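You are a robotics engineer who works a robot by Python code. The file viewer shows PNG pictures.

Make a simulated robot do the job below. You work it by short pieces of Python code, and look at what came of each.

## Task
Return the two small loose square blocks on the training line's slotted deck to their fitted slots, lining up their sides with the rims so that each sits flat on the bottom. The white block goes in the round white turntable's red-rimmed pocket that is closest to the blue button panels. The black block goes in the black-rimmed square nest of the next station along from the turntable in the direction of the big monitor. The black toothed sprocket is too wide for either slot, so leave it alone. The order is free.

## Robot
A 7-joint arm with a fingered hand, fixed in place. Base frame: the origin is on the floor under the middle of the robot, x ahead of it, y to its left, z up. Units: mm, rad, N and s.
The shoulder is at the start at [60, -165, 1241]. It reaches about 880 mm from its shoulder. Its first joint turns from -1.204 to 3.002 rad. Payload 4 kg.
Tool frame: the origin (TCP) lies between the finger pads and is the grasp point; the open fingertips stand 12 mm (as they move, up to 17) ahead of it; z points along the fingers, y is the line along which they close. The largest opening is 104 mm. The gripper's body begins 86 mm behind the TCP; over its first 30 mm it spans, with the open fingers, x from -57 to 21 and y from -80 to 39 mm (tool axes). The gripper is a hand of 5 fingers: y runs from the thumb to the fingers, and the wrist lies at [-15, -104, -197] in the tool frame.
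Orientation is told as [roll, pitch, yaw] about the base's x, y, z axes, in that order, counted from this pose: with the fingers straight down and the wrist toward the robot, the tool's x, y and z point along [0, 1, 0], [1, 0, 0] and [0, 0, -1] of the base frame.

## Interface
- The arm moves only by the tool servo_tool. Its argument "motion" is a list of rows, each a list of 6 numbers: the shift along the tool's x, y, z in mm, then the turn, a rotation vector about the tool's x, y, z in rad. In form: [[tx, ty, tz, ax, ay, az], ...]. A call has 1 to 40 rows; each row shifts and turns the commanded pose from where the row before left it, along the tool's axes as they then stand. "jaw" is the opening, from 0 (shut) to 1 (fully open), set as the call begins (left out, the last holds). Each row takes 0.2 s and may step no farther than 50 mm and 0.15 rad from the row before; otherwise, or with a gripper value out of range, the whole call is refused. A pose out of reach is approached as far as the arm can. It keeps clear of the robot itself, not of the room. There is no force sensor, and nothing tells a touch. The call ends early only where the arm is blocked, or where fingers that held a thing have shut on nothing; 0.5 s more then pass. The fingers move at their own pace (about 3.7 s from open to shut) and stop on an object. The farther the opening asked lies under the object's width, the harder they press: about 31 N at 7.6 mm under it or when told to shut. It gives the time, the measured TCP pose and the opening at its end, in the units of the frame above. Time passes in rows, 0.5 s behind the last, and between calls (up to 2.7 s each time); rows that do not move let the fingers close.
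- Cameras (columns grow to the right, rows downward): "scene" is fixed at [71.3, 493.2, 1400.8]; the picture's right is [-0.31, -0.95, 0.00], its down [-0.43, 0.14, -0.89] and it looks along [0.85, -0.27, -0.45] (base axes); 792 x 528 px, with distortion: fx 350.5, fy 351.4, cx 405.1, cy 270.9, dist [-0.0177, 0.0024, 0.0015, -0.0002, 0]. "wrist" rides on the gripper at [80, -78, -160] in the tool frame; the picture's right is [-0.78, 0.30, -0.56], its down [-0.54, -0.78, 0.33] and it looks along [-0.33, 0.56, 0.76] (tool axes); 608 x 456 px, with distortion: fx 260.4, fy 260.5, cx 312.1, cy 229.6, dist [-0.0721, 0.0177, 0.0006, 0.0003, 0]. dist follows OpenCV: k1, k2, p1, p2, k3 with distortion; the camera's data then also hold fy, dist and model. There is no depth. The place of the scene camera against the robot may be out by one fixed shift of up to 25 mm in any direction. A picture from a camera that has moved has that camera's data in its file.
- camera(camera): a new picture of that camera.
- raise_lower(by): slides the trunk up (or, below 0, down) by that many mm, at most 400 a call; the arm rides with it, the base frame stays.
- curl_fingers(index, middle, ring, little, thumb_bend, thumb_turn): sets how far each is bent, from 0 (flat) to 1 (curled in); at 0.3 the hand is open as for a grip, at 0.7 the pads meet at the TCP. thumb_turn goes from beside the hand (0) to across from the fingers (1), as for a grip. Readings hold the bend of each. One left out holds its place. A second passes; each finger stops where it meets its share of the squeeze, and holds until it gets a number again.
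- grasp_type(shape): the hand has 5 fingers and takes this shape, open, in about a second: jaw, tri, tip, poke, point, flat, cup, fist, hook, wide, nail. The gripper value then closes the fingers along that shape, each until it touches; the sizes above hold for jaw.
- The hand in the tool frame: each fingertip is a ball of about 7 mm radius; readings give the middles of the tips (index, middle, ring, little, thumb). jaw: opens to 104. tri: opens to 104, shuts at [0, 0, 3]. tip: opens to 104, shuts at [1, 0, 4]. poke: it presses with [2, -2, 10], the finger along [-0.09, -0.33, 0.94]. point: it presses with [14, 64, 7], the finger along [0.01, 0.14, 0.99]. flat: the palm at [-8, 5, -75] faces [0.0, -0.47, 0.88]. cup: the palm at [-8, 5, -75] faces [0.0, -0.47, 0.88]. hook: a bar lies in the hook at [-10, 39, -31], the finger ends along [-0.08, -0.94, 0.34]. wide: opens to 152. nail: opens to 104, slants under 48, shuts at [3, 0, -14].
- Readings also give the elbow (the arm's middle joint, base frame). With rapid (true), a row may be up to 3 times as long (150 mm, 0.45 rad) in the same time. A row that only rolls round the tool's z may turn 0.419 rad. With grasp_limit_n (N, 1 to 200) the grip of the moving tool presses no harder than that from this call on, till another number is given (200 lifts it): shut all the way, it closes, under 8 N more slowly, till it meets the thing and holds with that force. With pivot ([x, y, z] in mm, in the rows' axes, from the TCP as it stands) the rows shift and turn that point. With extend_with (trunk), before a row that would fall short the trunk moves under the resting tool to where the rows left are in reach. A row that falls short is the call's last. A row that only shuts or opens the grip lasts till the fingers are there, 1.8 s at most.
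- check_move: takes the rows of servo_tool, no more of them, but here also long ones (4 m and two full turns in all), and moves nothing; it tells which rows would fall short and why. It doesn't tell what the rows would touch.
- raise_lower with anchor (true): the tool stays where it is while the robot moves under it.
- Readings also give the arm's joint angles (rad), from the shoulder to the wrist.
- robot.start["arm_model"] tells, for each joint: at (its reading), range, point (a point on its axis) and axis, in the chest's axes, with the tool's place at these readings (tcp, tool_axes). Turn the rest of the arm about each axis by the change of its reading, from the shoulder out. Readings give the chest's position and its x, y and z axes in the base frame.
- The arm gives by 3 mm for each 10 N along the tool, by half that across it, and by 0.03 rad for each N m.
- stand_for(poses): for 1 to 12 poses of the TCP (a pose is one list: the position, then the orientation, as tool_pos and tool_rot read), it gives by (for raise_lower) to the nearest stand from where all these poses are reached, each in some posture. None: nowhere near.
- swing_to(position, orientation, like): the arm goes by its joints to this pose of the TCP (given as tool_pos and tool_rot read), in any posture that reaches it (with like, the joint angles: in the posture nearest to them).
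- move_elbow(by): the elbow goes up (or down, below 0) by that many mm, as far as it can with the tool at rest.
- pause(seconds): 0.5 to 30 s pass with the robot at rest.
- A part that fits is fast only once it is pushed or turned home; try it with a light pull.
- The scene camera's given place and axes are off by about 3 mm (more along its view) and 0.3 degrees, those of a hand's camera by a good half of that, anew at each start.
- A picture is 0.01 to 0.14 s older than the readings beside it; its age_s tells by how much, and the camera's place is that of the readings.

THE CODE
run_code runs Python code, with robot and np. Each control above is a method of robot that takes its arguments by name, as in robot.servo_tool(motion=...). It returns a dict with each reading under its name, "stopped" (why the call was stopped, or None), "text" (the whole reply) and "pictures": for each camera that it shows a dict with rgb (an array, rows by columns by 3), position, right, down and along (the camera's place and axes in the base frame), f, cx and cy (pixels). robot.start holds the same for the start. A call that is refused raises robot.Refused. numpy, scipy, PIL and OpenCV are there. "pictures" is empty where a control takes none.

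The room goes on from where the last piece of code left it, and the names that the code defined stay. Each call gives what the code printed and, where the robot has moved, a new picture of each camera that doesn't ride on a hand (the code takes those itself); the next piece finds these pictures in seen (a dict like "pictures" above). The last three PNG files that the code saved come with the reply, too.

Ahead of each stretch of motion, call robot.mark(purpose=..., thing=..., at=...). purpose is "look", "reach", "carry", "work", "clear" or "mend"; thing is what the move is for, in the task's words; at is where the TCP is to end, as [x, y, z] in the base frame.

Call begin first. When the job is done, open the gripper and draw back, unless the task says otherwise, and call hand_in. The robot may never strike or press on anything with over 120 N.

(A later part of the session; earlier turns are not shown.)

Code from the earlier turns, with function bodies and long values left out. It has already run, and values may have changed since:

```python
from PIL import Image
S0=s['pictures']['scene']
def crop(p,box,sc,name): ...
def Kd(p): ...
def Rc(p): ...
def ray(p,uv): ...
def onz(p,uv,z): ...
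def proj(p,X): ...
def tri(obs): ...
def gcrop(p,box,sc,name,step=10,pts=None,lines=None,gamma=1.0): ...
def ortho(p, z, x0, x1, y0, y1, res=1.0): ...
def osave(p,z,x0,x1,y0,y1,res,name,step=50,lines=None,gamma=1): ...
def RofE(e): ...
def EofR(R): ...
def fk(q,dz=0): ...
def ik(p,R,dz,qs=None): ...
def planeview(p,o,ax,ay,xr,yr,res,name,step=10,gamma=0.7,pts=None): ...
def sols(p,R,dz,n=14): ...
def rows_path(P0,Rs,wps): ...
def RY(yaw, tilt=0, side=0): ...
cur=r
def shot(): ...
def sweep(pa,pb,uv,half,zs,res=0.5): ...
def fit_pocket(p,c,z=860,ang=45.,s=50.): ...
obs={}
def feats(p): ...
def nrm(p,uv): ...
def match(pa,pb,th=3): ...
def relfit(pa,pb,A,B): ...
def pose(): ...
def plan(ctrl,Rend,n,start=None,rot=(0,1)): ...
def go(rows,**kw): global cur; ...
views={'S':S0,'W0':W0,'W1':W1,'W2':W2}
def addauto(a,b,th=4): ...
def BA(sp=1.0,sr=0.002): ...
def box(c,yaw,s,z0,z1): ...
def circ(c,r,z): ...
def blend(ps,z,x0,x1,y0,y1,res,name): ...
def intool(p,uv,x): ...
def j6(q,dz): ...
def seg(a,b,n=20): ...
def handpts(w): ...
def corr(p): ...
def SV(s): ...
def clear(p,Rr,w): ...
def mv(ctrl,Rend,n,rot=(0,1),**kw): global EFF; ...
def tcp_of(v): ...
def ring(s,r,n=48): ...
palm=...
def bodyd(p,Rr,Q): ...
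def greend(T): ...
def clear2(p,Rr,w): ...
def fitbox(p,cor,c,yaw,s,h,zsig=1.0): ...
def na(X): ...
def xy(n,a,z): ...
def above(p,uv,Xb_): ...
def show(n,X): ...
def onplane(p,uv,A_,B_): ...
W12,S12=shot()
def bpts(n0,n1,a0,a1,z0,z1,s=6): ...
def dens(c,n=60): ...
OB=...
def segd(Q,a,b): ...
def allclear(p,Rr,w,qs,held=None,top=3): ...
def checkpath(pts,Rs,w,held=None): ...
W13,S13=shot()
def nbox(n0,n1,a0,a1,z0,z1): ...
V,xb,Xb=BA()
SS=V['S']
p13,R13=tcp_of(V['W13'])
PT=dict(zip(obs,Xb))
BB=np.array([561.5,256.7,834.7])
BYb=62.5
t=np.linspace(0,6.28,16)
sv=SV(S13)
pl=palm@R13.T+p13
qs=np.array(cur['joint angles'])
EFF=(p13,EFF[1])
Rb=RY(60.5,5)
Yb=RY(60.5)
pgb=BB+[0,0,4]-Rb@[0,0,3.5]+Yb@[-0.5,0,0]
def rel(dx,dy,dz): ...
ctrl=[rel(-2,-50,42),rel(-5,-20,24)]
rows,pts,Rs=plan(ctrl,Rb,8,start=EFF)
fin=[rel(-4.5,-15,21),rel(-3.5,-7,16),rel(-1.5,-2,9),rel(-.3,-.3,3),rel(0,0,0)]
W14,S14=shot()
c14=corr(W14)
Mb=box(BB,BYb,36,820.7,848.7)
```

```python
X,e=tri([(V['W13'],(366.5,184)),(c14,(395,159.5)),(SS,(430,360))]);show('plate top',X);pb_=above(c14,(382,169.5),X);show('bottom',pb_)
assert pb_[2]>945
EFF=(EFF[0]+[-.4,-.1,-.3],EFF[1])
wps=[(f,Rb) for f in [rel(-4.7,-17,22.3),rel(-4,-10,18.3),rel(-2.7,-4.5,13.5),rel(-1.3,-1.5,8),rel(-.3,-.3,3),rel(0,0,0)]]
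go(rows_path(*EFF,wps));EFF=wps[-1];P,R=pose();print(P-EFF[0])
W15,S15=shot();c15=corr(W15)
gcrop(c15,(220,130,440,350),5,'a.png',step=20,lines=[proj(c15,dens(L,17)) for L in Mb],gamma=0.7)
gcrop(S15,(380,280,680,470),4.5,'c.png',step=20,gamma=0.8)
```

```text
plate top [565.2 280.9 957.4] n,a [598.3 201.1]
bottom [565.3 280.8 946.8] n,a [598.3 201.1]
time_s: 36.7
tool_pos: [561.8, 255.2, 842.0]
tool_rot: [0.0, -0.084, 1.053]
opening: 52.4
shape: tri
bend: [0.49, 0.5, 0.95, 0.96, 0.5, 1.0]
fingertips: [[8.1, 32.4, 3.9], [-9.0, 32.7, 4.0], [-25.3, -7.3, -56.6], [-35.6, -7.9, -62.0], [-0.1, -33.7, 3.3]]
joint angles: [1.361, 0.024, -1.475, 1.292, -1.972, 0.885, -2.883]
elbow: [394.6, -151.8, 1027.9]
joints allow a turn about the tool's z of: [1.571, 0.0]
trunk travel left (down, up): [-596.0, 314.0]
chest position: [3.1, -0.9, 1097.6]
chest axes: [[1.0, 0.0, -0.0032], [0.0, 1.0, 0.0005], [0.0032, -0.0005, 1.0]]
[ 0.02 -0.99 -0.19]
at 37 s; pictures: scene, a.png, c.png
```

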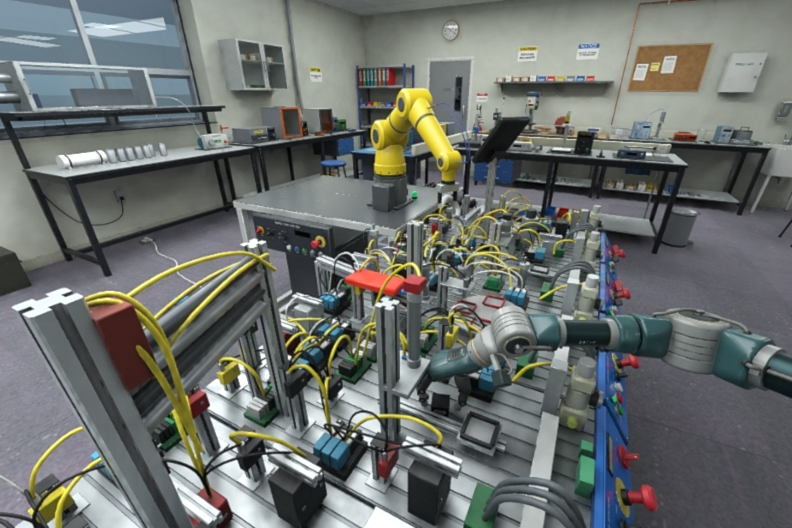

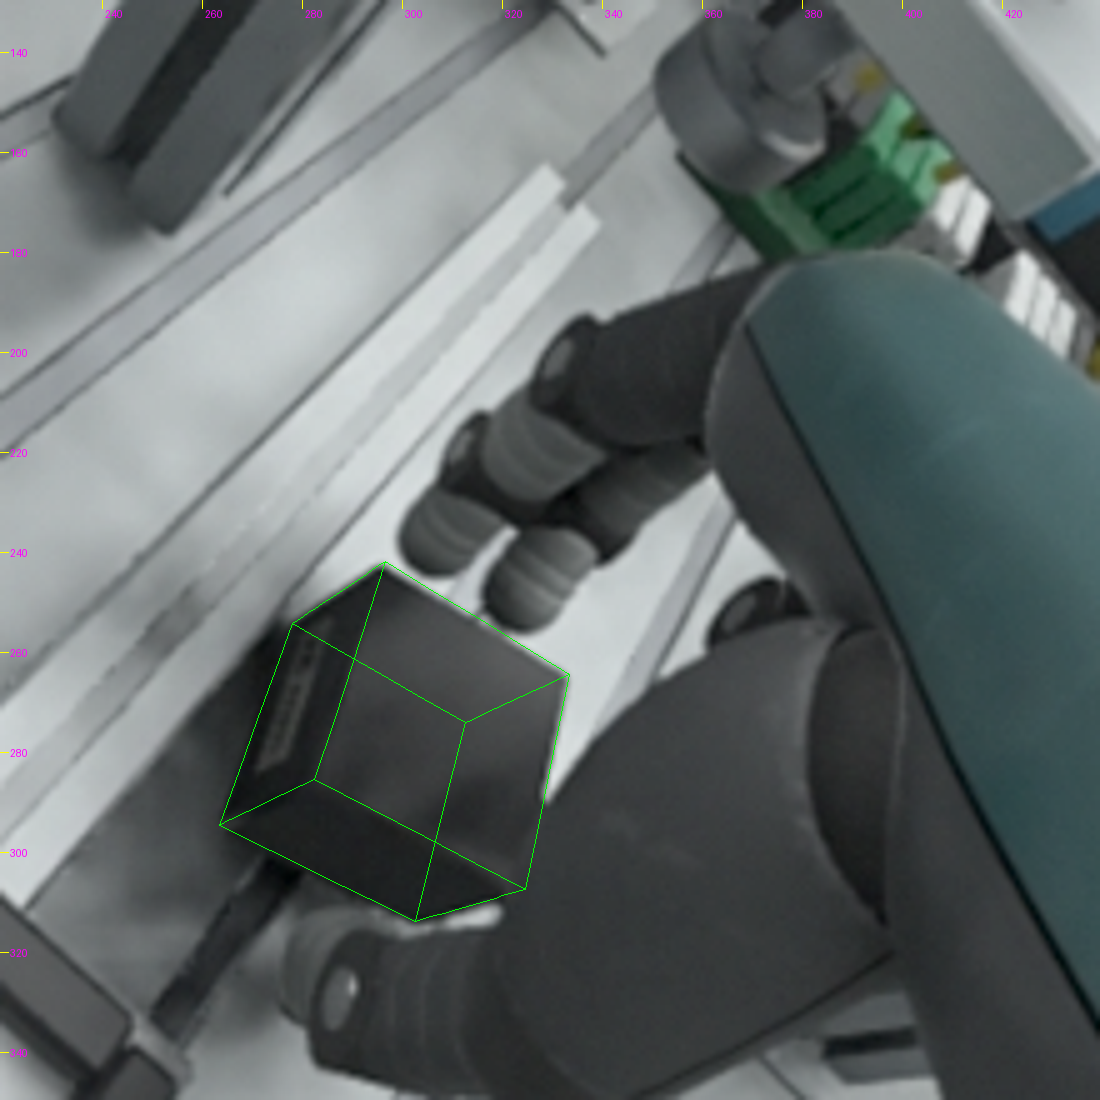

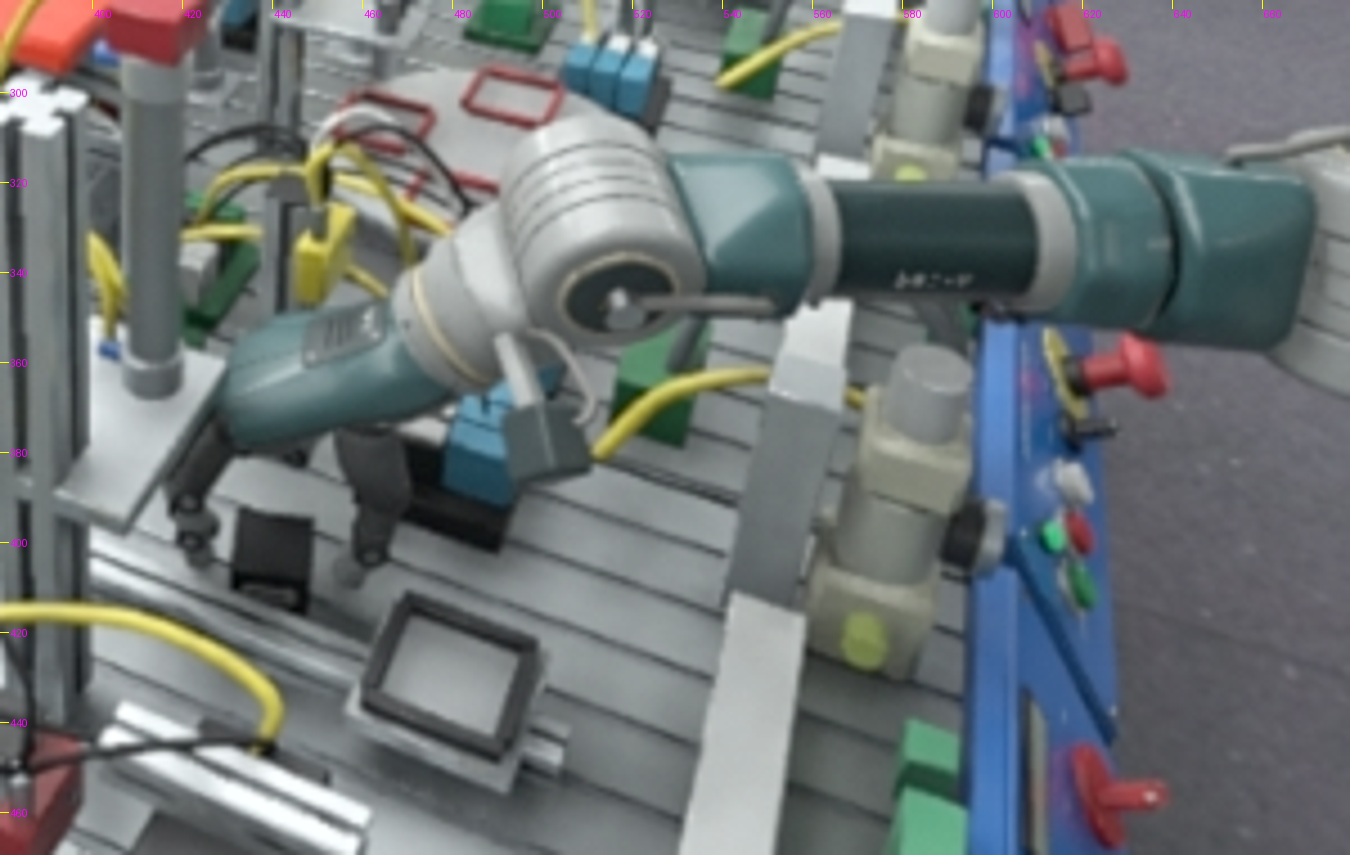

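```python
go([[0,0,0,0,0,0]],jaw=0.0,grasp_limit_n=12)
W16,S16=shot();c16=corr(W16);P,R=pose()
gcrop(c16,(250,220,355,335),9,'b.png',gamma=0.55)
OB.pop('black')
held=(Rb.T@(BB-pgb),Rb.T@RY(61))
NC=np.array([466.7,216.5,0]);Rn=RY(44.5,5)
ctrl=[rel(-2,-2,14),rel(-3,-32,34),rel(8,-70,54),NC+[4,1,894],NC+[0,0,890]]
rows,pts,Rs=plan(ctrl,Rn,22,start=EFF,rot=(0.25,1));checkpath(pts,Rs,36,held)
print(robot.check_move(motion=rows)['text'])
```

```text
time_s: 38.4
tool_pos: [561.7, 255.2, 841.9]
tool_rot: [0.0, -0.084, 1.053]
opening: 31.8
shape: tri
bend: [0.58, 0.58, 0.99, 0.99, 0.56, 1.0]
fingertips: [[8.5, 22.1, 4.5], [-8.0, 22.7, 3.9], [-24.8, -7.4, -61.1], [-36.7, -7.6, -66.1], [0.4, -26.6, 3.0]]
joint angles: [1.361, 0.024, -1.475, 1.292, -1.972, 0.885, -2.883]
elbow: [394.6, -151.8, 1027.9]
joints allow a turn about the tool's z of: [1.571, 0.0]
trunk travel left (down, up): [-596.0, 314.0]
chest position: [3.1, -0.9, 1097.5]
chest axes: [[1.0, 0.0, -0.0032], [0.0, 1.0, 0.0004], [0.0032, -0.0004, 1.0]]
rows 22 max step 8.7 mm 0.020 rad
[578. 217. 845.] yaw 61 q7 -2.90 e 0.0 valve/curled 9.0 plunger/palm 10.1 rail/held 10.2
[577. 217. 849.] yaw 61 q7 -2.90 e 0.0 valve/curled 9.7 plate/palm 10.3 rail/held 11.3
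[575. 218. 853.] yaw 61 q7 -2.90 e 0.0 plate/palm 7.8 rail/held 11.8 sensor/palm 11.9
[572. 220. 858.] yaw 61 q7 -2.90 e 0.0 plate/palm 5.8 sensor/palm 11.3 rail/held 13.0
[568. 221. 862.] yaw 61 q7 -2.89 e 0.0 plate/palm 4.4 sensor/palm 10.9 rail/held 13.8
[562. 223. 866.] yaw 61 q7 -2.88 e 0.0 plate/palm 7.1 sensor/palm 10.7 rail/held 15.6
[556. 225. 871.] yaw 60 q7 -2.84 e 0.0 sensor/palm 10.5 plate/palm 12.4 scab/palm 15.6
[549. 226. 875.] yaw 59 q7 -2.79 e 0.0 sensor/palm 10.5 nest/held 11.0 scab/palm 14.8
[542. 227. 879.] yaw 57 q7 -2.75 e 0.0 nest/held 5.3 sensor/palm 10.8 scab/palm 15.6
[535. 227. 883.] yaw 56 q7 -2.70 e 0.0 nest/held 3.1 sensor/palm 11.2 scab/palm 16.6
[527. 227. 887.] yaw 55 q7 -2.66 e 0.0 nest/held 4.5 scab/palm 18.0 sensor/palm 18.7
[519. 226. 891.] yaw 54 q7 -2.61 e 0.0 nest/held 8.0 scab/palm 20.6 sensor/palm 27.0
[512. 222. 893.] yaw 53 q7 -2.56 e 0.0 nest/held 10.6 scab/palm 25.1 rail/held 32.6
[506. 216. 895.] yaw 52 q7 -2.50 e 0.0 nest/held 12.1 scab/palm 31.1 rail/held 34.1
[501. 210. 895.] yaw 51 q7 -2.45 e 0.0 nest/held 12.7 rail/held 34.7 scab/palm 37.6
[498. 203. 895.] yaw 50 q7 -2.41 e 0.0 nest/held 12.6 rail/held 34.6 scab/curled 43.8
[495. 197. 895.] yaw 49 q7 -2.36 e 0.0 nest/held 12.2 rail/held 34.2 scab/palm 47.3
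[492. 191. 894.] yaw 48 q7 -2.33 e 0.0 nest/held 11.7 rail/held 33.7 scab/palm 51.2
[489. 186. 894.] yaw 47 q7 -2.29 e 0.0 nest/held 11.0 rail/held 33.0 regL/forearm 53.0
[487. 182. 893.] yaw 46 q7 -2.27 e 0.0 nest/held 10.1 rail/held 32.1 regL/forearm 52.7
[485. 179. 891.] yaw 45 q7 -2.24 e 0.0 nest/held 9.0 rail/held 31.0 regL/forearm 52.2
[483. 177. 890.] yaw 45 q7 -2.22 e 0.0 nest/held 7.5 rail/held 29.5 regL/forearm 51.4
every row is in reach
fingertips at the last pose, as now bent (base frame): [[476.0, 239.0, 889.0], [489.0, 227.0, 889.0], [475.0, 190.0, 951.0], [482.0, 181.0, 956.0], [448.0, 199.0, 886.0]]
at 38 s; pictures: scene, b.png
```

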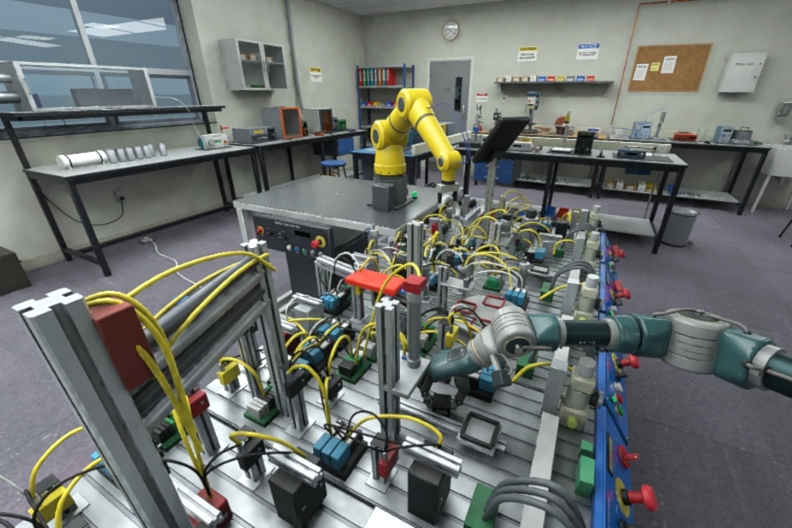

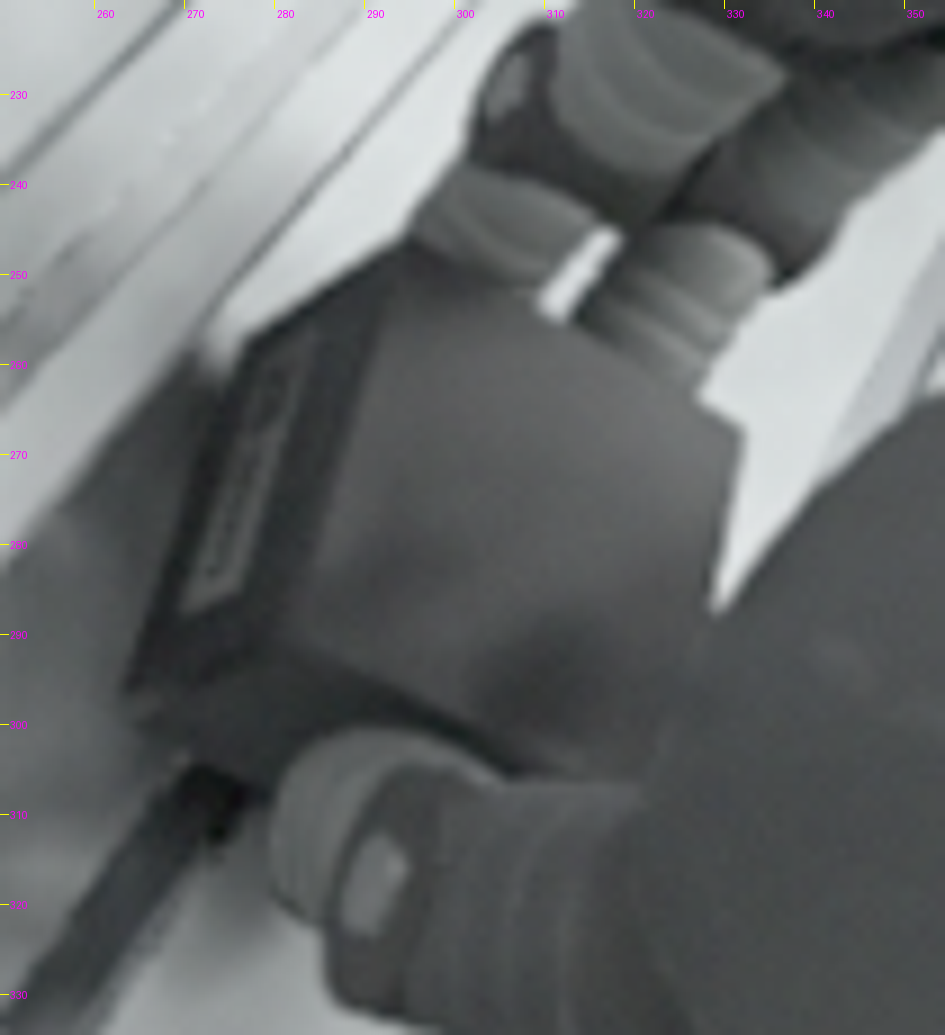

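```python
corb=[((1,-1,1),(332.7,267)),((1,1,1),(295.5,244.8)),((-1,1,1),(282,290.5)),((-1,1,0),(262.7,298.5)),((1,1,0),(276.5,257))]
fb=fitbox(c16,corb,[561,255,820.7],62,36,28);print(fb)
held=(R.T@(fb[0][:3]+[0,0,14]-P),R.T@RY(fb[0][5]));print(held[0])
Rn=RY(60.5-(fb[0][5]-45),5);pn=NC+[0,0,869+14]-Rn@held[0];print(pn)
ctrl=[rel(-2,-3,11),rel(-3,-23,26),rel(2,-40,56),pn+[18,4,8],pn]
rows,pts,Rs=plan(ctrl,Rn,24,start=EFF,rot=(0.3,1));checkpath(pts,Rs,36,held)
print(robot.check_move(motion=rows)['text'])
```

```text
(array([560.11, 254.34, 820.66,   0.65,  -0.38,  63.91,  36.07]), np.float64(0.5719545737899523))
[ 0.96 -2.13  7.08]
[468.47 216.78 890.24]
rows 24 max step 7.6 mm 0.023 rad
[578. 217. 845.] yaw 61 q7 -2.90 e 0.0 valve/curled 8.9 rail/held 9.9 plunger/palm 10.1
[577. 218. 848.] yaw 61 q7 -2.90 e 0.0 valve/curled 8.6 rail/held 10.6 plate/palm 11.4
[575. 219. 851.] yaw 61 q7 -2.90 e 0.0 plate/palm 9.5 rail/held 11.0 valve/curled 11.8
[572. 220. 855.] yaw 61 q7 -2.90 e 0.0 plate/palm 7.8 sensor/palm 11.2 rail/held 12.2
[569. 221. 859.] yaw 61 q7 -2.89 e 0.0 plate/palm 6.7 sensor/palm 10.8 rail/held 12.8
[564. 223. 863.] yaw 61 q7 -2.88 e 0.0 plate/palm 6.1 sensor/palm 10.6 rail/held 14.0
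[560. 224. 867.] yaw 61 q7 -2.87 e 0.0 plate/palm 9.0 sensor/palm 10.7 rail/held 15.0
[555. 225. 872.] yaw 60 q7 -2.86 e 0.0 sensor/palm 11.1 plate/palm 12.3 nest/held 13.0
[551. 225. 878.] yaw 59 q7 -2.81 e 0.0 nest/held 10.7 sensor/palm 11.3 scab/palm 15.1
[547. 225. 884.] yaw 58 q7 -2.76 e 0.0 nest/held 7.7 sensor/palm 11.7 scab/palm 15.9
[543. 224. 890.] yaw 56 q7 -2.71 e 0.0 nest/held 7.8 sensor/palm 13.3 scab/palm 16.0
[537. 221. 894.] yaw 55 q7 -2.66 e 0.0 nest/held 11.9 sensor/palm 16.5 scab/palm 18.1
[531. 216. 897.] yaw 54 q7 -2.60 e 0.0 nest/held 14.3 sensor/palm 20.7 scab/palm 21.5
[525. 212. 898.] yaw 52 q7 -2.54 e 0.0 nest/held 15.5 scab/palm 25.6 sensor/palm 25.9
[520. 207. 898.] yaw 51 q7 -2.49 e 0.0 nest/held 15.9 scab/palm 29.8 sensor/palm 32.3
[515. 202. 898.] yaw 50 q7 -2.44 e 0.0 nest/held 15.7 scab/palm 33.6 rail/held 37.7
[510. 197. 898.] yaw 49 q7 -2.39 e 0.0 nest/held 15.3 rail/held 37.2 scab/palm 37.3
[505. 193. 897.] yaw 48 q7 -2.35 e 0.0 nest/held 14.6 rail/held 36.5 scab/palm 41.1
[500. 189. 896.] yaw 46 q7 -2.31 e 0.0 nest/held 13.7 rail/held 35.6 scab/palm 46.6
[496. 186. 895.] yaw 45 q7 -2.27 e 0.0 nest/held 12.5 rail/held 34.5 scab/palm 51.9
[492. 183. 894.] yaw 44 q7 -2.24 e 0.0 nest/held 11.3 rail/held 33.2 regL/forearm 52.7
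[489. 181. 892.] yaw 43 q7 -2.21 e 0.0 nest/held 10.0 rail/held 32.0 regL/forearm 52.3
[486. 179. 891.] yaw 42 q7 -2.19 e 0.0 nest/held 8.9 rail/held 30.8 regL/forearm 51.8
[485. 178. 890.] yaw 42 q7 -2.17 e 0.0 nest/held 7.9 rail/held 29.8 regL/forearm 51.4
every row is in reach
fingertips at the last pose, as now bent (base frame): [[479.0, 239.0, 889.0], [491.0, 227.0, 889.0], [476.0, 190.0, 951.0], [482.0, 181.0, 956.0], [449.0, 200.0, 886.0]]
at 38 s; pictures: scene
```

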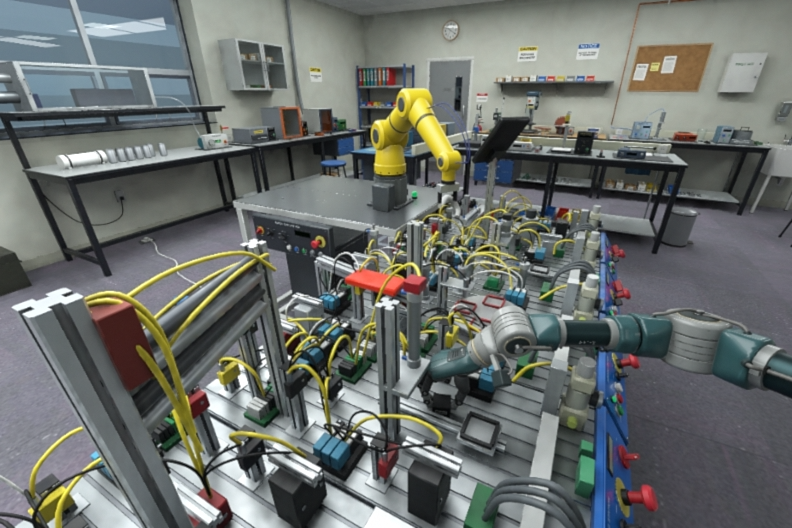

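```python
robot.mark(purpose='carry',thing='black block',at=[468,217,876])
mv(ctrl,Rn,15,rot=(0.3,1))
W17,S17=shot();c17=corr(W17);P,R=pose()
gcrop(c17,(230,215,355,345),8.5,'b.png',gamma=0.55)
gcrop(c17,(230,215,355,345),7,'a.png',gamma=0.55,lines=[proj(c17,L) for L in nbox(453.7,512.5,146.6,207.2,855,860.5)])
gcrop(S17,(440,370,530,460),10,'c.png',gamma=0.7)
```

```text
rows 15 max step 12.1 mm 0.037 rad
time_s: 42.1
tool_pos: [466.8, 217.6, 891.5]
tool_rot: [-0.002, -0.088, 0.729]
opening: 31.8
shape: tri
bend: [0.58, 0.58, 1.0, 1.0, 0.56, 1.0]
fingertips: [[8.5, 22.1, 4.5], [-8.6, 22.8, 3.6], [-24.7, -5.1, -64.7], [-37.0, -5.2, -70.0], [0.4, -26.6, 3.0]]
joint angles: [1.401, 0.141, -1.473, 1.826, -2.325, 1.258, -2.138]
elbow: [395.8, -192.9, 1044.0]
joints allow a turn about the tool's z of: [2.094, -0.524]
trunk travel left (down, up): [-596.0, 314.0]
chest position: [2.6, -1.1, 1101.5]
chest axes: [[1.0, 0.0, -0.0028], [0.0, 1.0, 0.0007], [0.0028, -0.0007, 1.0]]
err [-1.67  0.82  1.26] [-1.   -1.87  2.9 ]
at 42 s; pictures: scene, b.png, a.png, c.png
```

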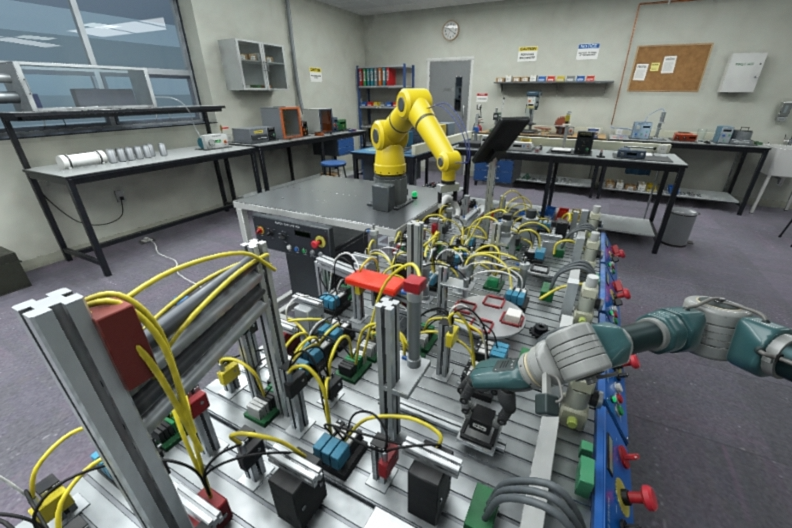

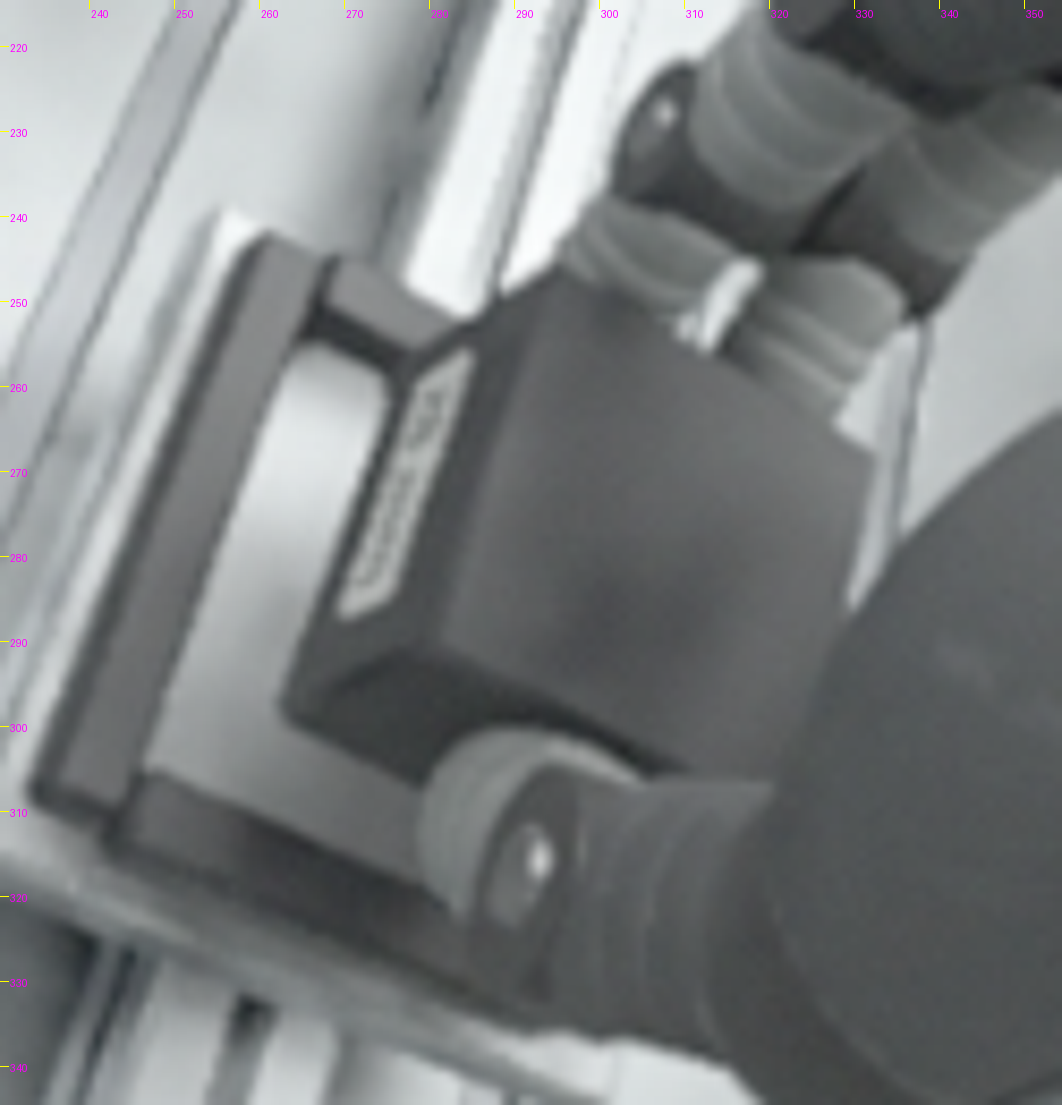

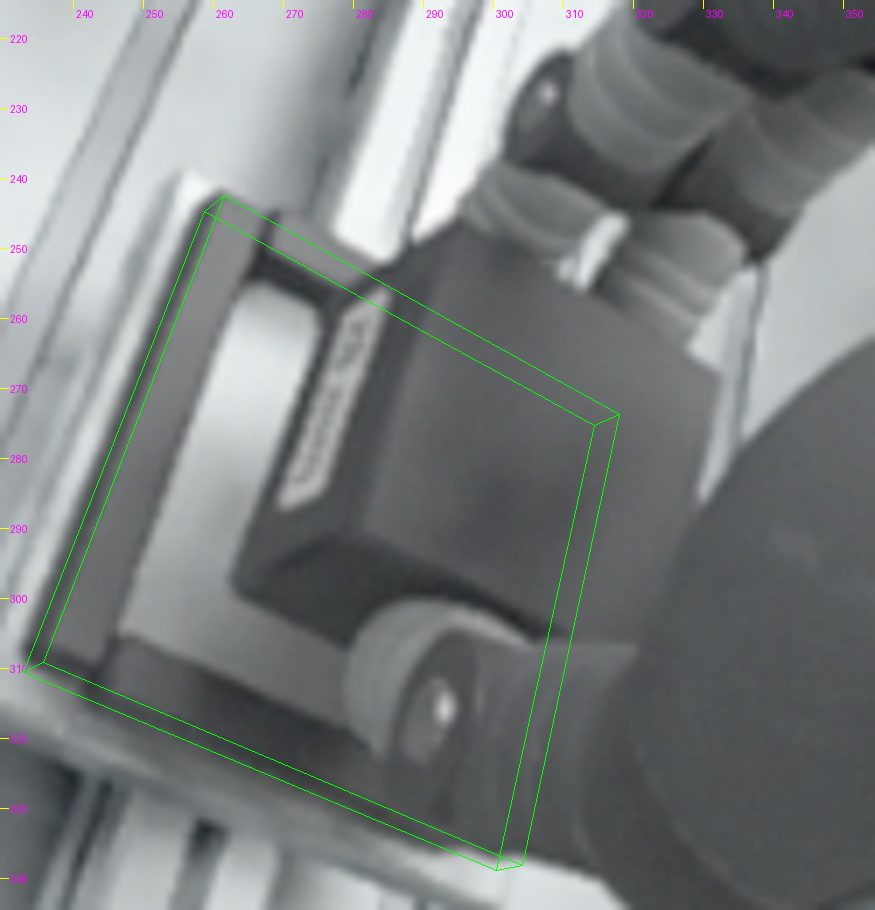

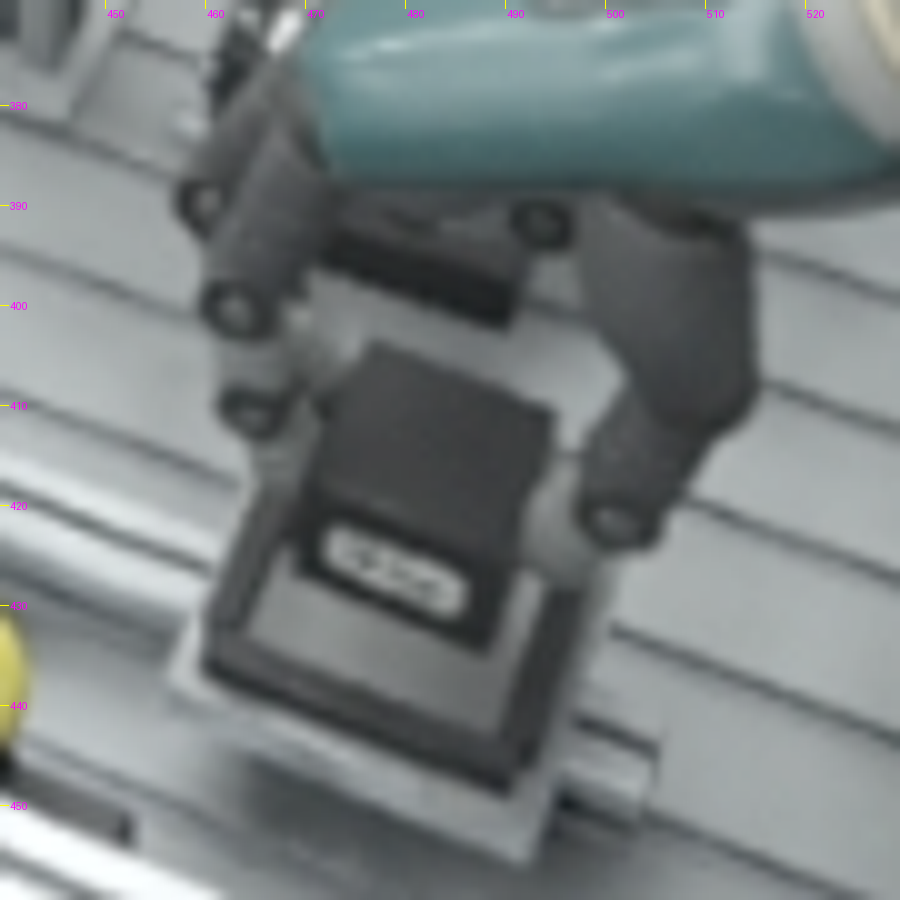

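```python
fb=fitbox(c17,corb,[466,216,P[2]-21.2],45,36,28);print(fb);show('block',fb[0][:3])
for uv in((260.8,241),(235.5,307.5)): show('nest corner',onz(c17,uv,860.5))
for uv in((266,250.5),(246.8,305)): show('nest inner',onz(c17,uv,860.5))
show('rim bottom',above(SS,(490.7,449.4),PT['N3']));show('rim bottom',above(c17,(232.3,309.5),onz(c17,(235.5,307.5),860.5)))
fs=fitbox(SS,[((1,-1,1),(476.5,403.2)),((-1,-1,1),(495.5,410.3)),((-1,1,0),(488.3,435.3)),((1,1,0),(468.7,427))],[466,216,P[2]-21.2],45,36,28);print(fs);show('block(scene)',fs[0][:3])
```

```text
(array([467.22, 216.18, 870.12,   0.5 ,  -0.97,  45.16,  35.8 ]), np.float64(0.5703488948897473))
block [467.2 216.2 870.1] n,a [483.2 177.5]
nest corner [465.9 260.1 860.5] n,a [513.4 145.6]
nest corner [424.8 218.3 860.5] n,a [454.7 146. ]
nest inner [467.  251.  860.5] n,a [507.7 152.7]
nest inner [433.4 216.6 860.5] n,a [459.6 153.3]
rim bottom [424.3 217.2 853.6] n,a [453.6 146.4]
rim bottom [424.8 218.  853.9] n,a [454.5 146.2]
(array([465.29, 215.25, 870.23,   1.39,  -0.63,  43.98,  35.88]), np.float64(0.8656128120485107))
block(scene) [465.3 215.3 870.2] n,a [481.2 176.8]
at 42 s; pictures: none, as the robot has not moved
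```

```python
mv([EFF[0]+xy(1,-0.8,-16.3)],Rn,5)
W18,S18=shot();c18=corr(W18);P,R=pose()
gcrop(c18,(230,215,355,345),8.5,'b.png',gamma=0.55)
gcrop(S18,(440,370,530,460),10,'c.png',gamma=0.7)
```

```text
rows 5 max step 4.3 mm 0.000 rad
time_s: 43.6
tool_pos: [468.9, 218.1, 874.6]
tool_rot: [-0.001, -0.089, 0.728]
opening: 31.7
shape: tri
bend: [0.59, 0.58, 1.0, 1.0, 0.56, 1.0]
fingertips: [[8.2, 21.8, 3.9], [-8.6, 22.8, 3.6], [-24.5, -4.1, -65.3], [-37.0, -5.2, -70.0], [0.4, -26.6, 3.0]]
joint angles: [1.377, 0.141, -1.497, 1.815, -2.356, 1.234, -2.131]
elbow: [391.6, -194.0, 1040.4]
joints allow a turn about the tool's z of: [1.92, -0.524]
trunk travel left (down, up): [-596.0, 314.0]
chest position: [2.6, -1.1, 1101.5]
chest axes: [[1.0, 0.0, -0.0028], [0.0, 1.0, 0.0007], [0.0028, -0.0007, 1.0]]
err [0.29 0.04 0.66] [ 0.41 -1.96  1.99]
at 44 s; pictures: scene, b.png, c.png
```

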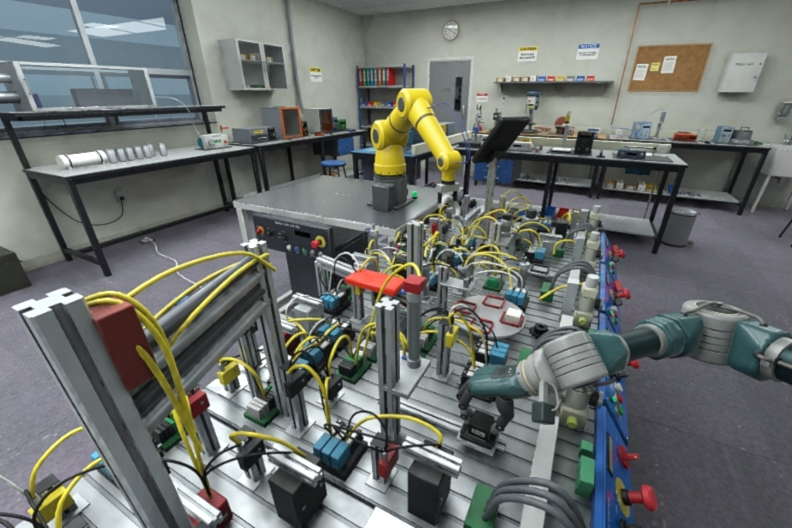

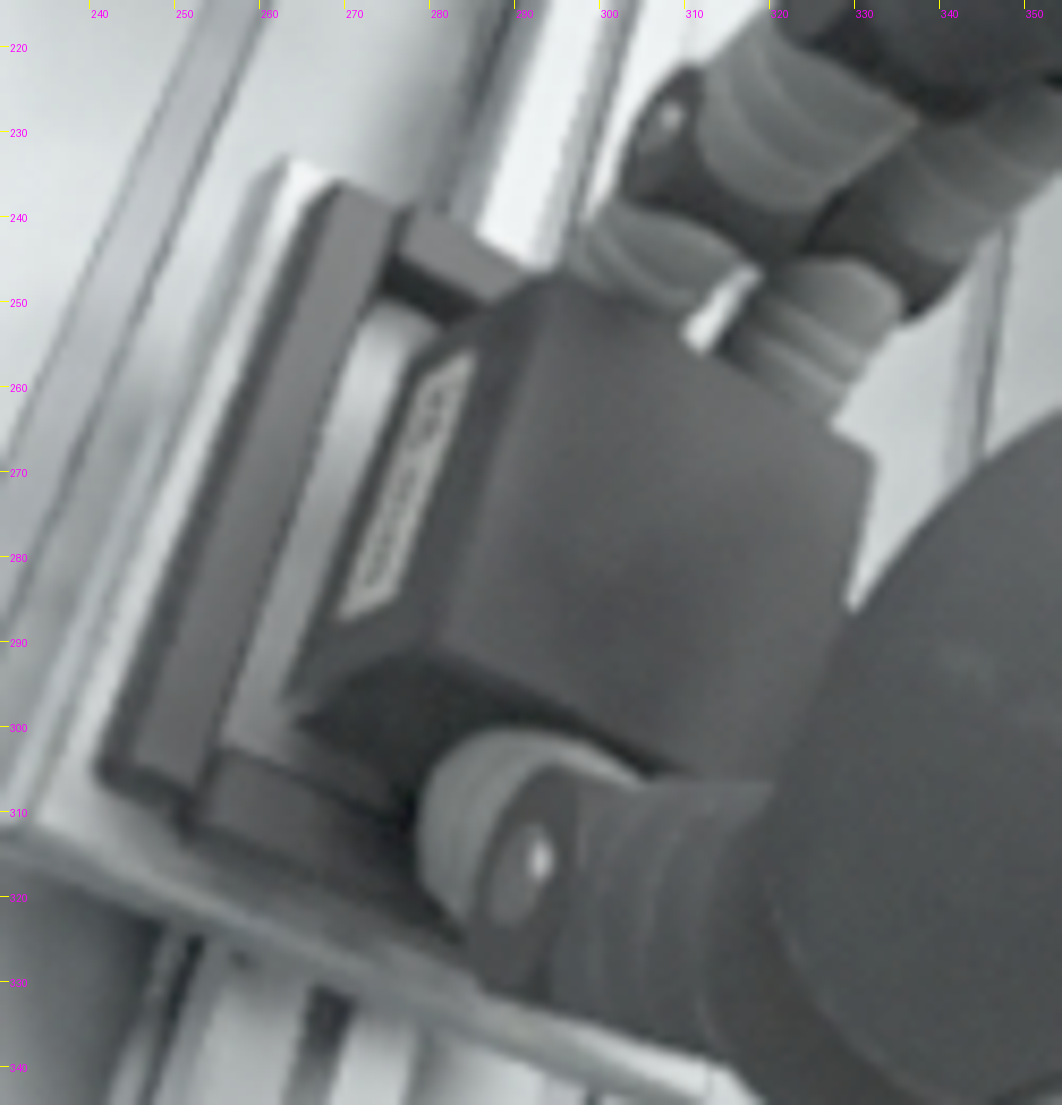

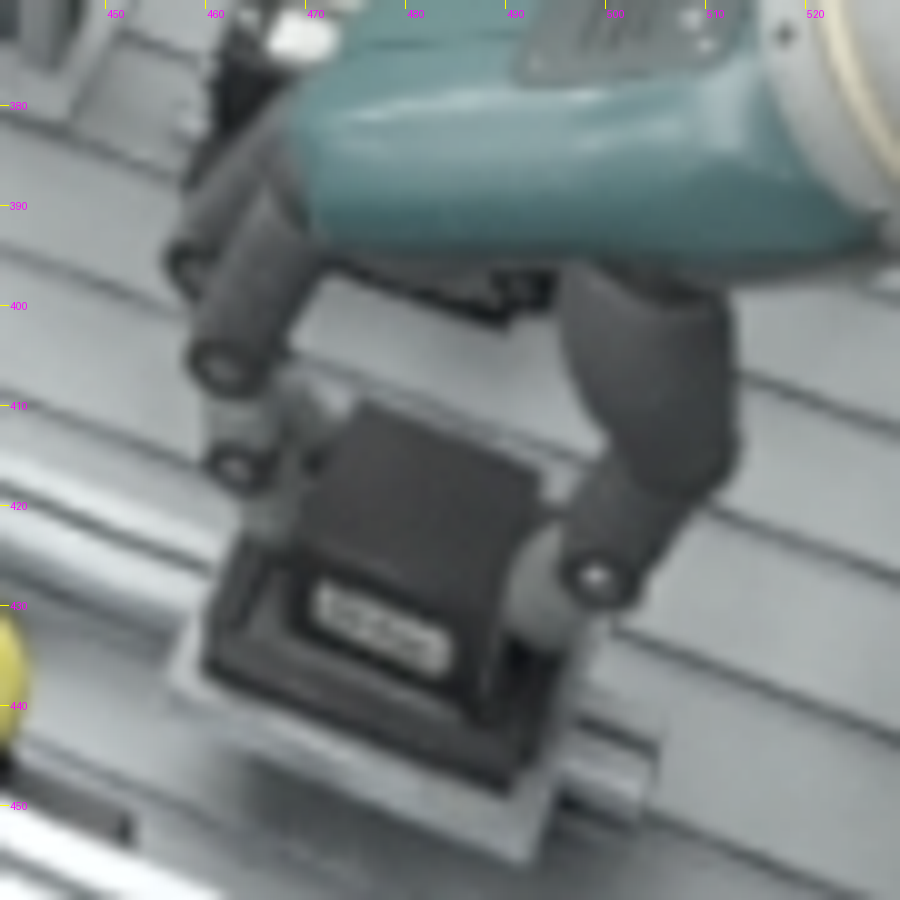

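```python
tgt=xy(440,185,1015)
rows,pts,Rs=plan([EFF[0]+[0,0,95],tgt],Rn,9,start=EFF);rows=[[0.]*6]+rows;checkpath(pts,Rs,66)
ck=robot.check_move(motion=rows)['text'];print(ck);assert 'every row' in ck
robot.mark(purpose='clear',thing='black block',at=list(tgt.round()))
go(rows,jaw=0.65);EFF=(pts[-1],Rn)
W19,S19=shot();c19=corr(W19)
gcrop(c19,(0,0,608,456),2,'a.png',step=50,gamma=0.8)
u,v=proj(c19,NC+[0,0,868])[0].astype(int)
gcrop(c19,(u-45,v-45,u+45,v+45),10,'b.png',gamma=0.55,lines=[proj(c19,L) for L in box(NC,45,36,854,882)[1:2]])
gcrop(S19,(420,280,580,465),6,'c.png',gamma=0.75)
```

```text
rows 9 max step 22.4 mm 0.000 rad
[485. 177. 883.] yaw 42 q7 -2.15 e 0.0 nest/thumb 7.8 rail/thumb 29.3 regL/forearm 48.3
[485. 177. 898.] yaw 42 q7 -2.17 e 0.0 nest/thumb 22.6 rail/thumb 44.3 ductL/thumb 57.6
[483. 178. 917.] yaw 42 q7 -2.17 e 0.0 nest/thumb 41.7 scab/palm 54.3 plate/fing 62.5
[479. 178. 938.] yaw 42 q7 -2.18 e 0.0 scab/palm 49.7 nest/thumb 63.2 plate/fing 66.3
[473. 179. 960.] yaw 42 q7 -2.17 e 0.0 scab/palm 53.9 postL/curled 70.2 plate/fing 74.4
[465. 181. 980.] yaw 42 q7 -2.16 e 0.0 scab/curled 60.8 postL/curled 68.3 plate/fing 86.7
[455. 182. 996.] yaw 42 q7 -2.15 e 0.0 scab/curled 61.0 postL/curled 71.9 regL/curled 80.4
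[ 446.  184. 1008.] yaw 42 q7 -2.13 e 0.0 scab/curled 61.4 regL/curled 73.0 postL/curled 84.6
[ 440.  185. 1015.] yaw 42 q7 -2.12 e 0.0 scab/curled 66.4 regL/curled 69.8 postL/curled 91.9
every row is in reach
fingertips at the last pose, as now bent (base frame): [[453.0, 201.0, 1014.0], [465.0, 189.0, 1014.0], [451.0, 155.0, 1080.0], [458.0, 145.0, 1085.0], [422.0, 163.0, 1010.0]]
time_s: 47.1
tool_pos: [441.0, 181.2, 1016.1]
tool_rot: [-0.001, -0.092, 0.727]
opening: 69.2
shape: tri
bend: [0.44, 0.44, 0.95, 0.96, 0.43, 0.99]
fingertips: [[8.1, 41.3, 4.3], [-9.5, 40.1, 4.2], [-24.0, -6.6, -55.7], [-36.1, -8.5, -62.2], [0.8, -42.0, 3.5]]
joint angles: [1.597, 0.208, -1.274, 1.948, -2.056, 1.44, -2.152]
elbow: [396.4, -214.6, 1117.6]
joints allow a turn about the tool's z of: [5.934, -0.524]
trunk travel left (down, up): [-596.0, 314.0]
chest position: [2.5, -1.3, 1101.1]
chest axes: [[1.0, 0.0, -0.0027], [0.0, 1.0, 0.0009], [0.0027, -0.0009, 1.0]]
at 47 s; pictures: scene, a.png, b.png, c.png
```

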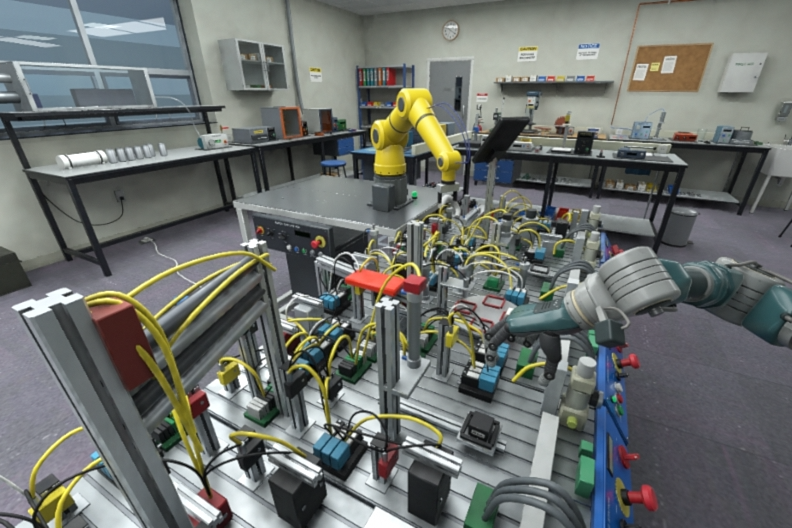

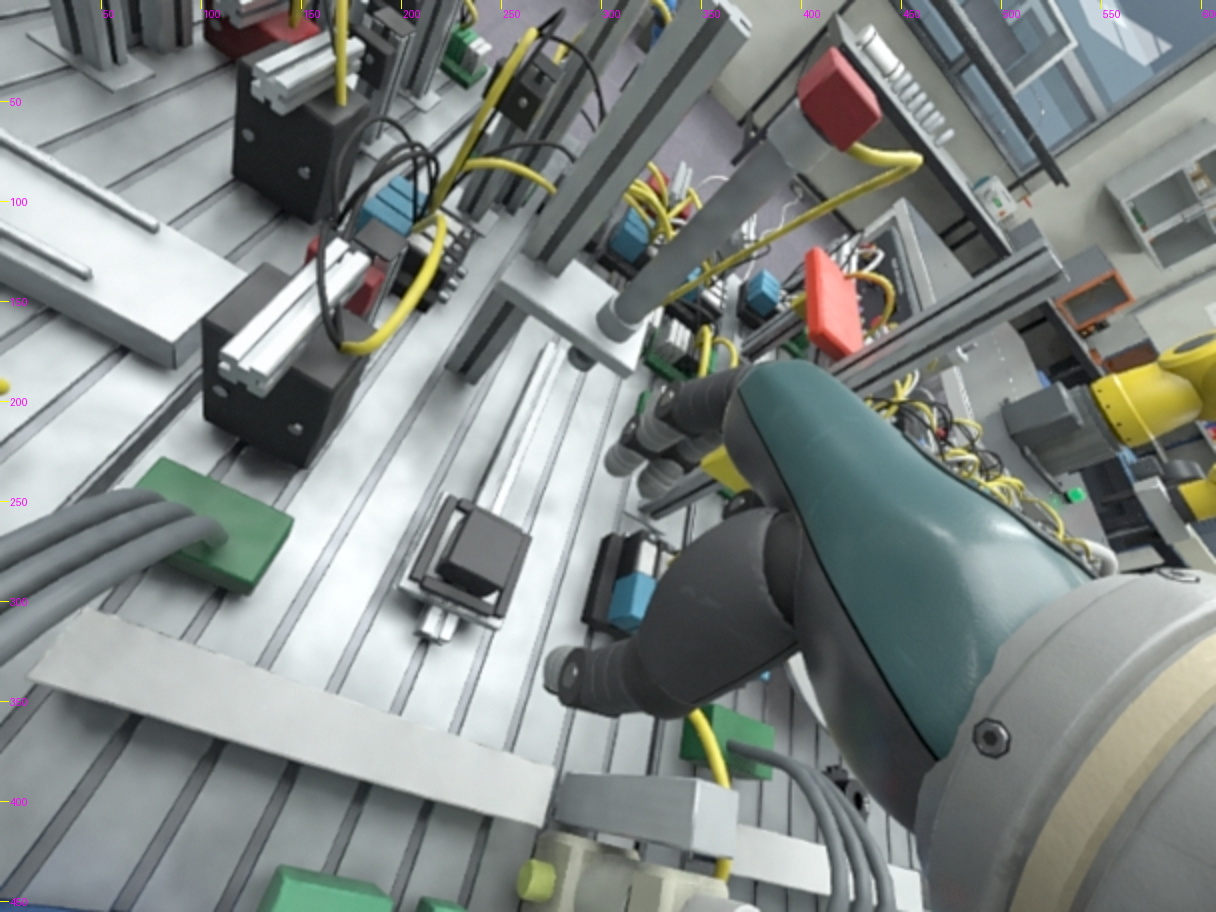

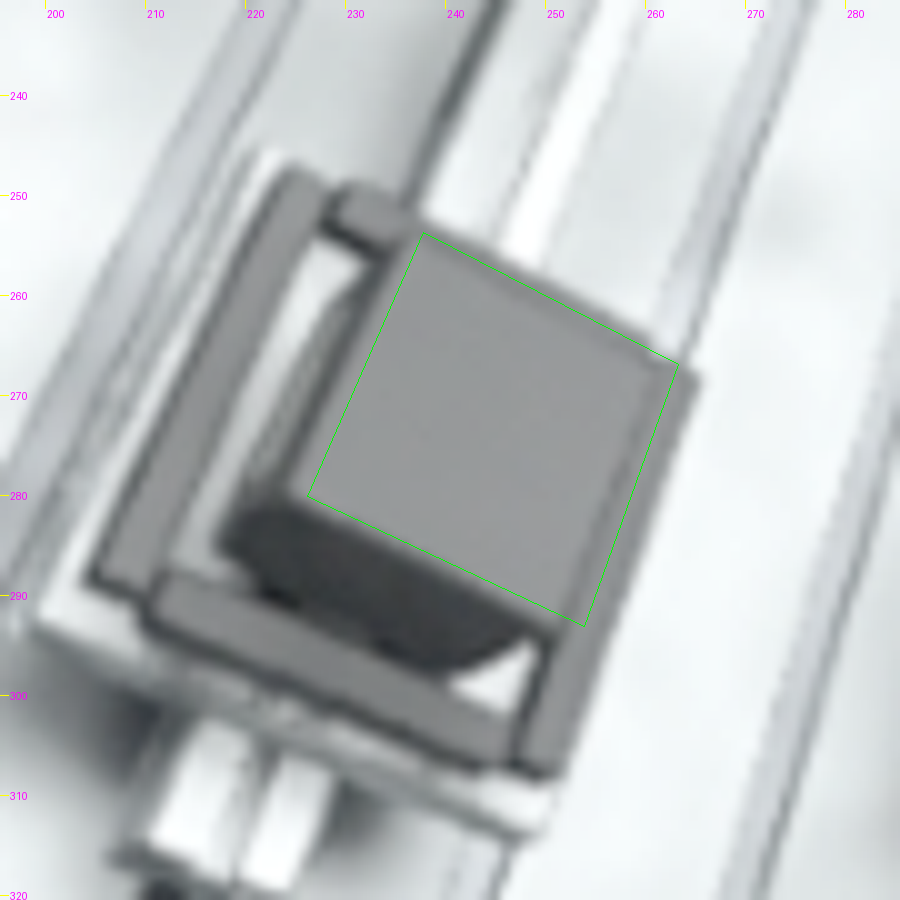

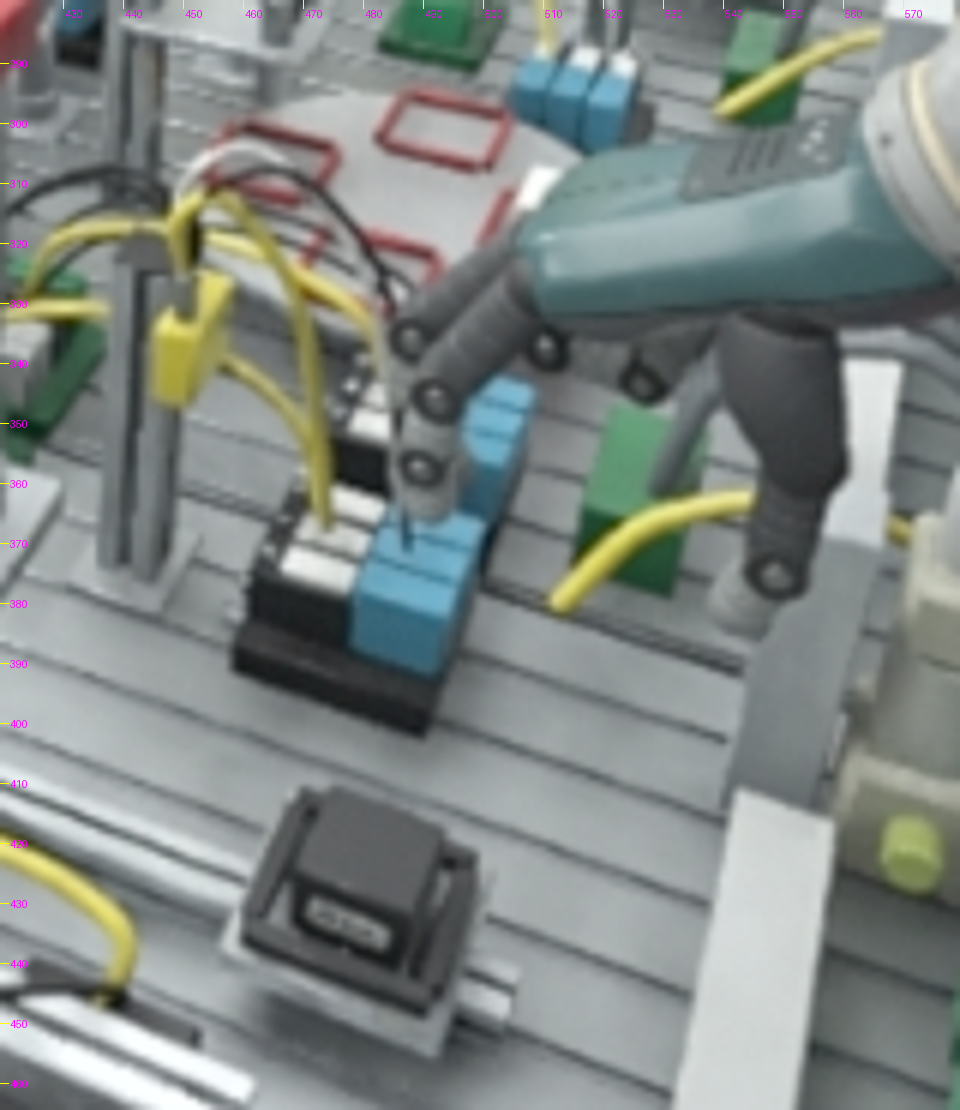

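```python
ims=[np.array(Image.fromarray(s['rgb']).crop((490,295,555,345)).resize((520,400),Image.BICUBIC)) for s in (S0,S12,S18)]
Image.fromarray(np.hstack(ims)).save('a.png')
print(fitbox(SS,[((1,-1,1),(475,409.7)),((-1,-1,1),(494.2,417)),((-1,1,0),(487.3,441.5)),((1,1,0),(467.7,433))],[466,216,854],45,36,28))
f_=onz(SS,(539,268.5),860.5);print('far nest',f_,np.hypot(f_[0]-60,f_[1]+165))
```

```text
(array([465.3 , 216.21, 853.88,   1.9 ,  -1.47,  44.97,  35.86]), np.float64(1.590204017964254))
far nest [1001.48 -311.24  860.5 ] 952.773185937375
at 47 s; pictures: a.png
```

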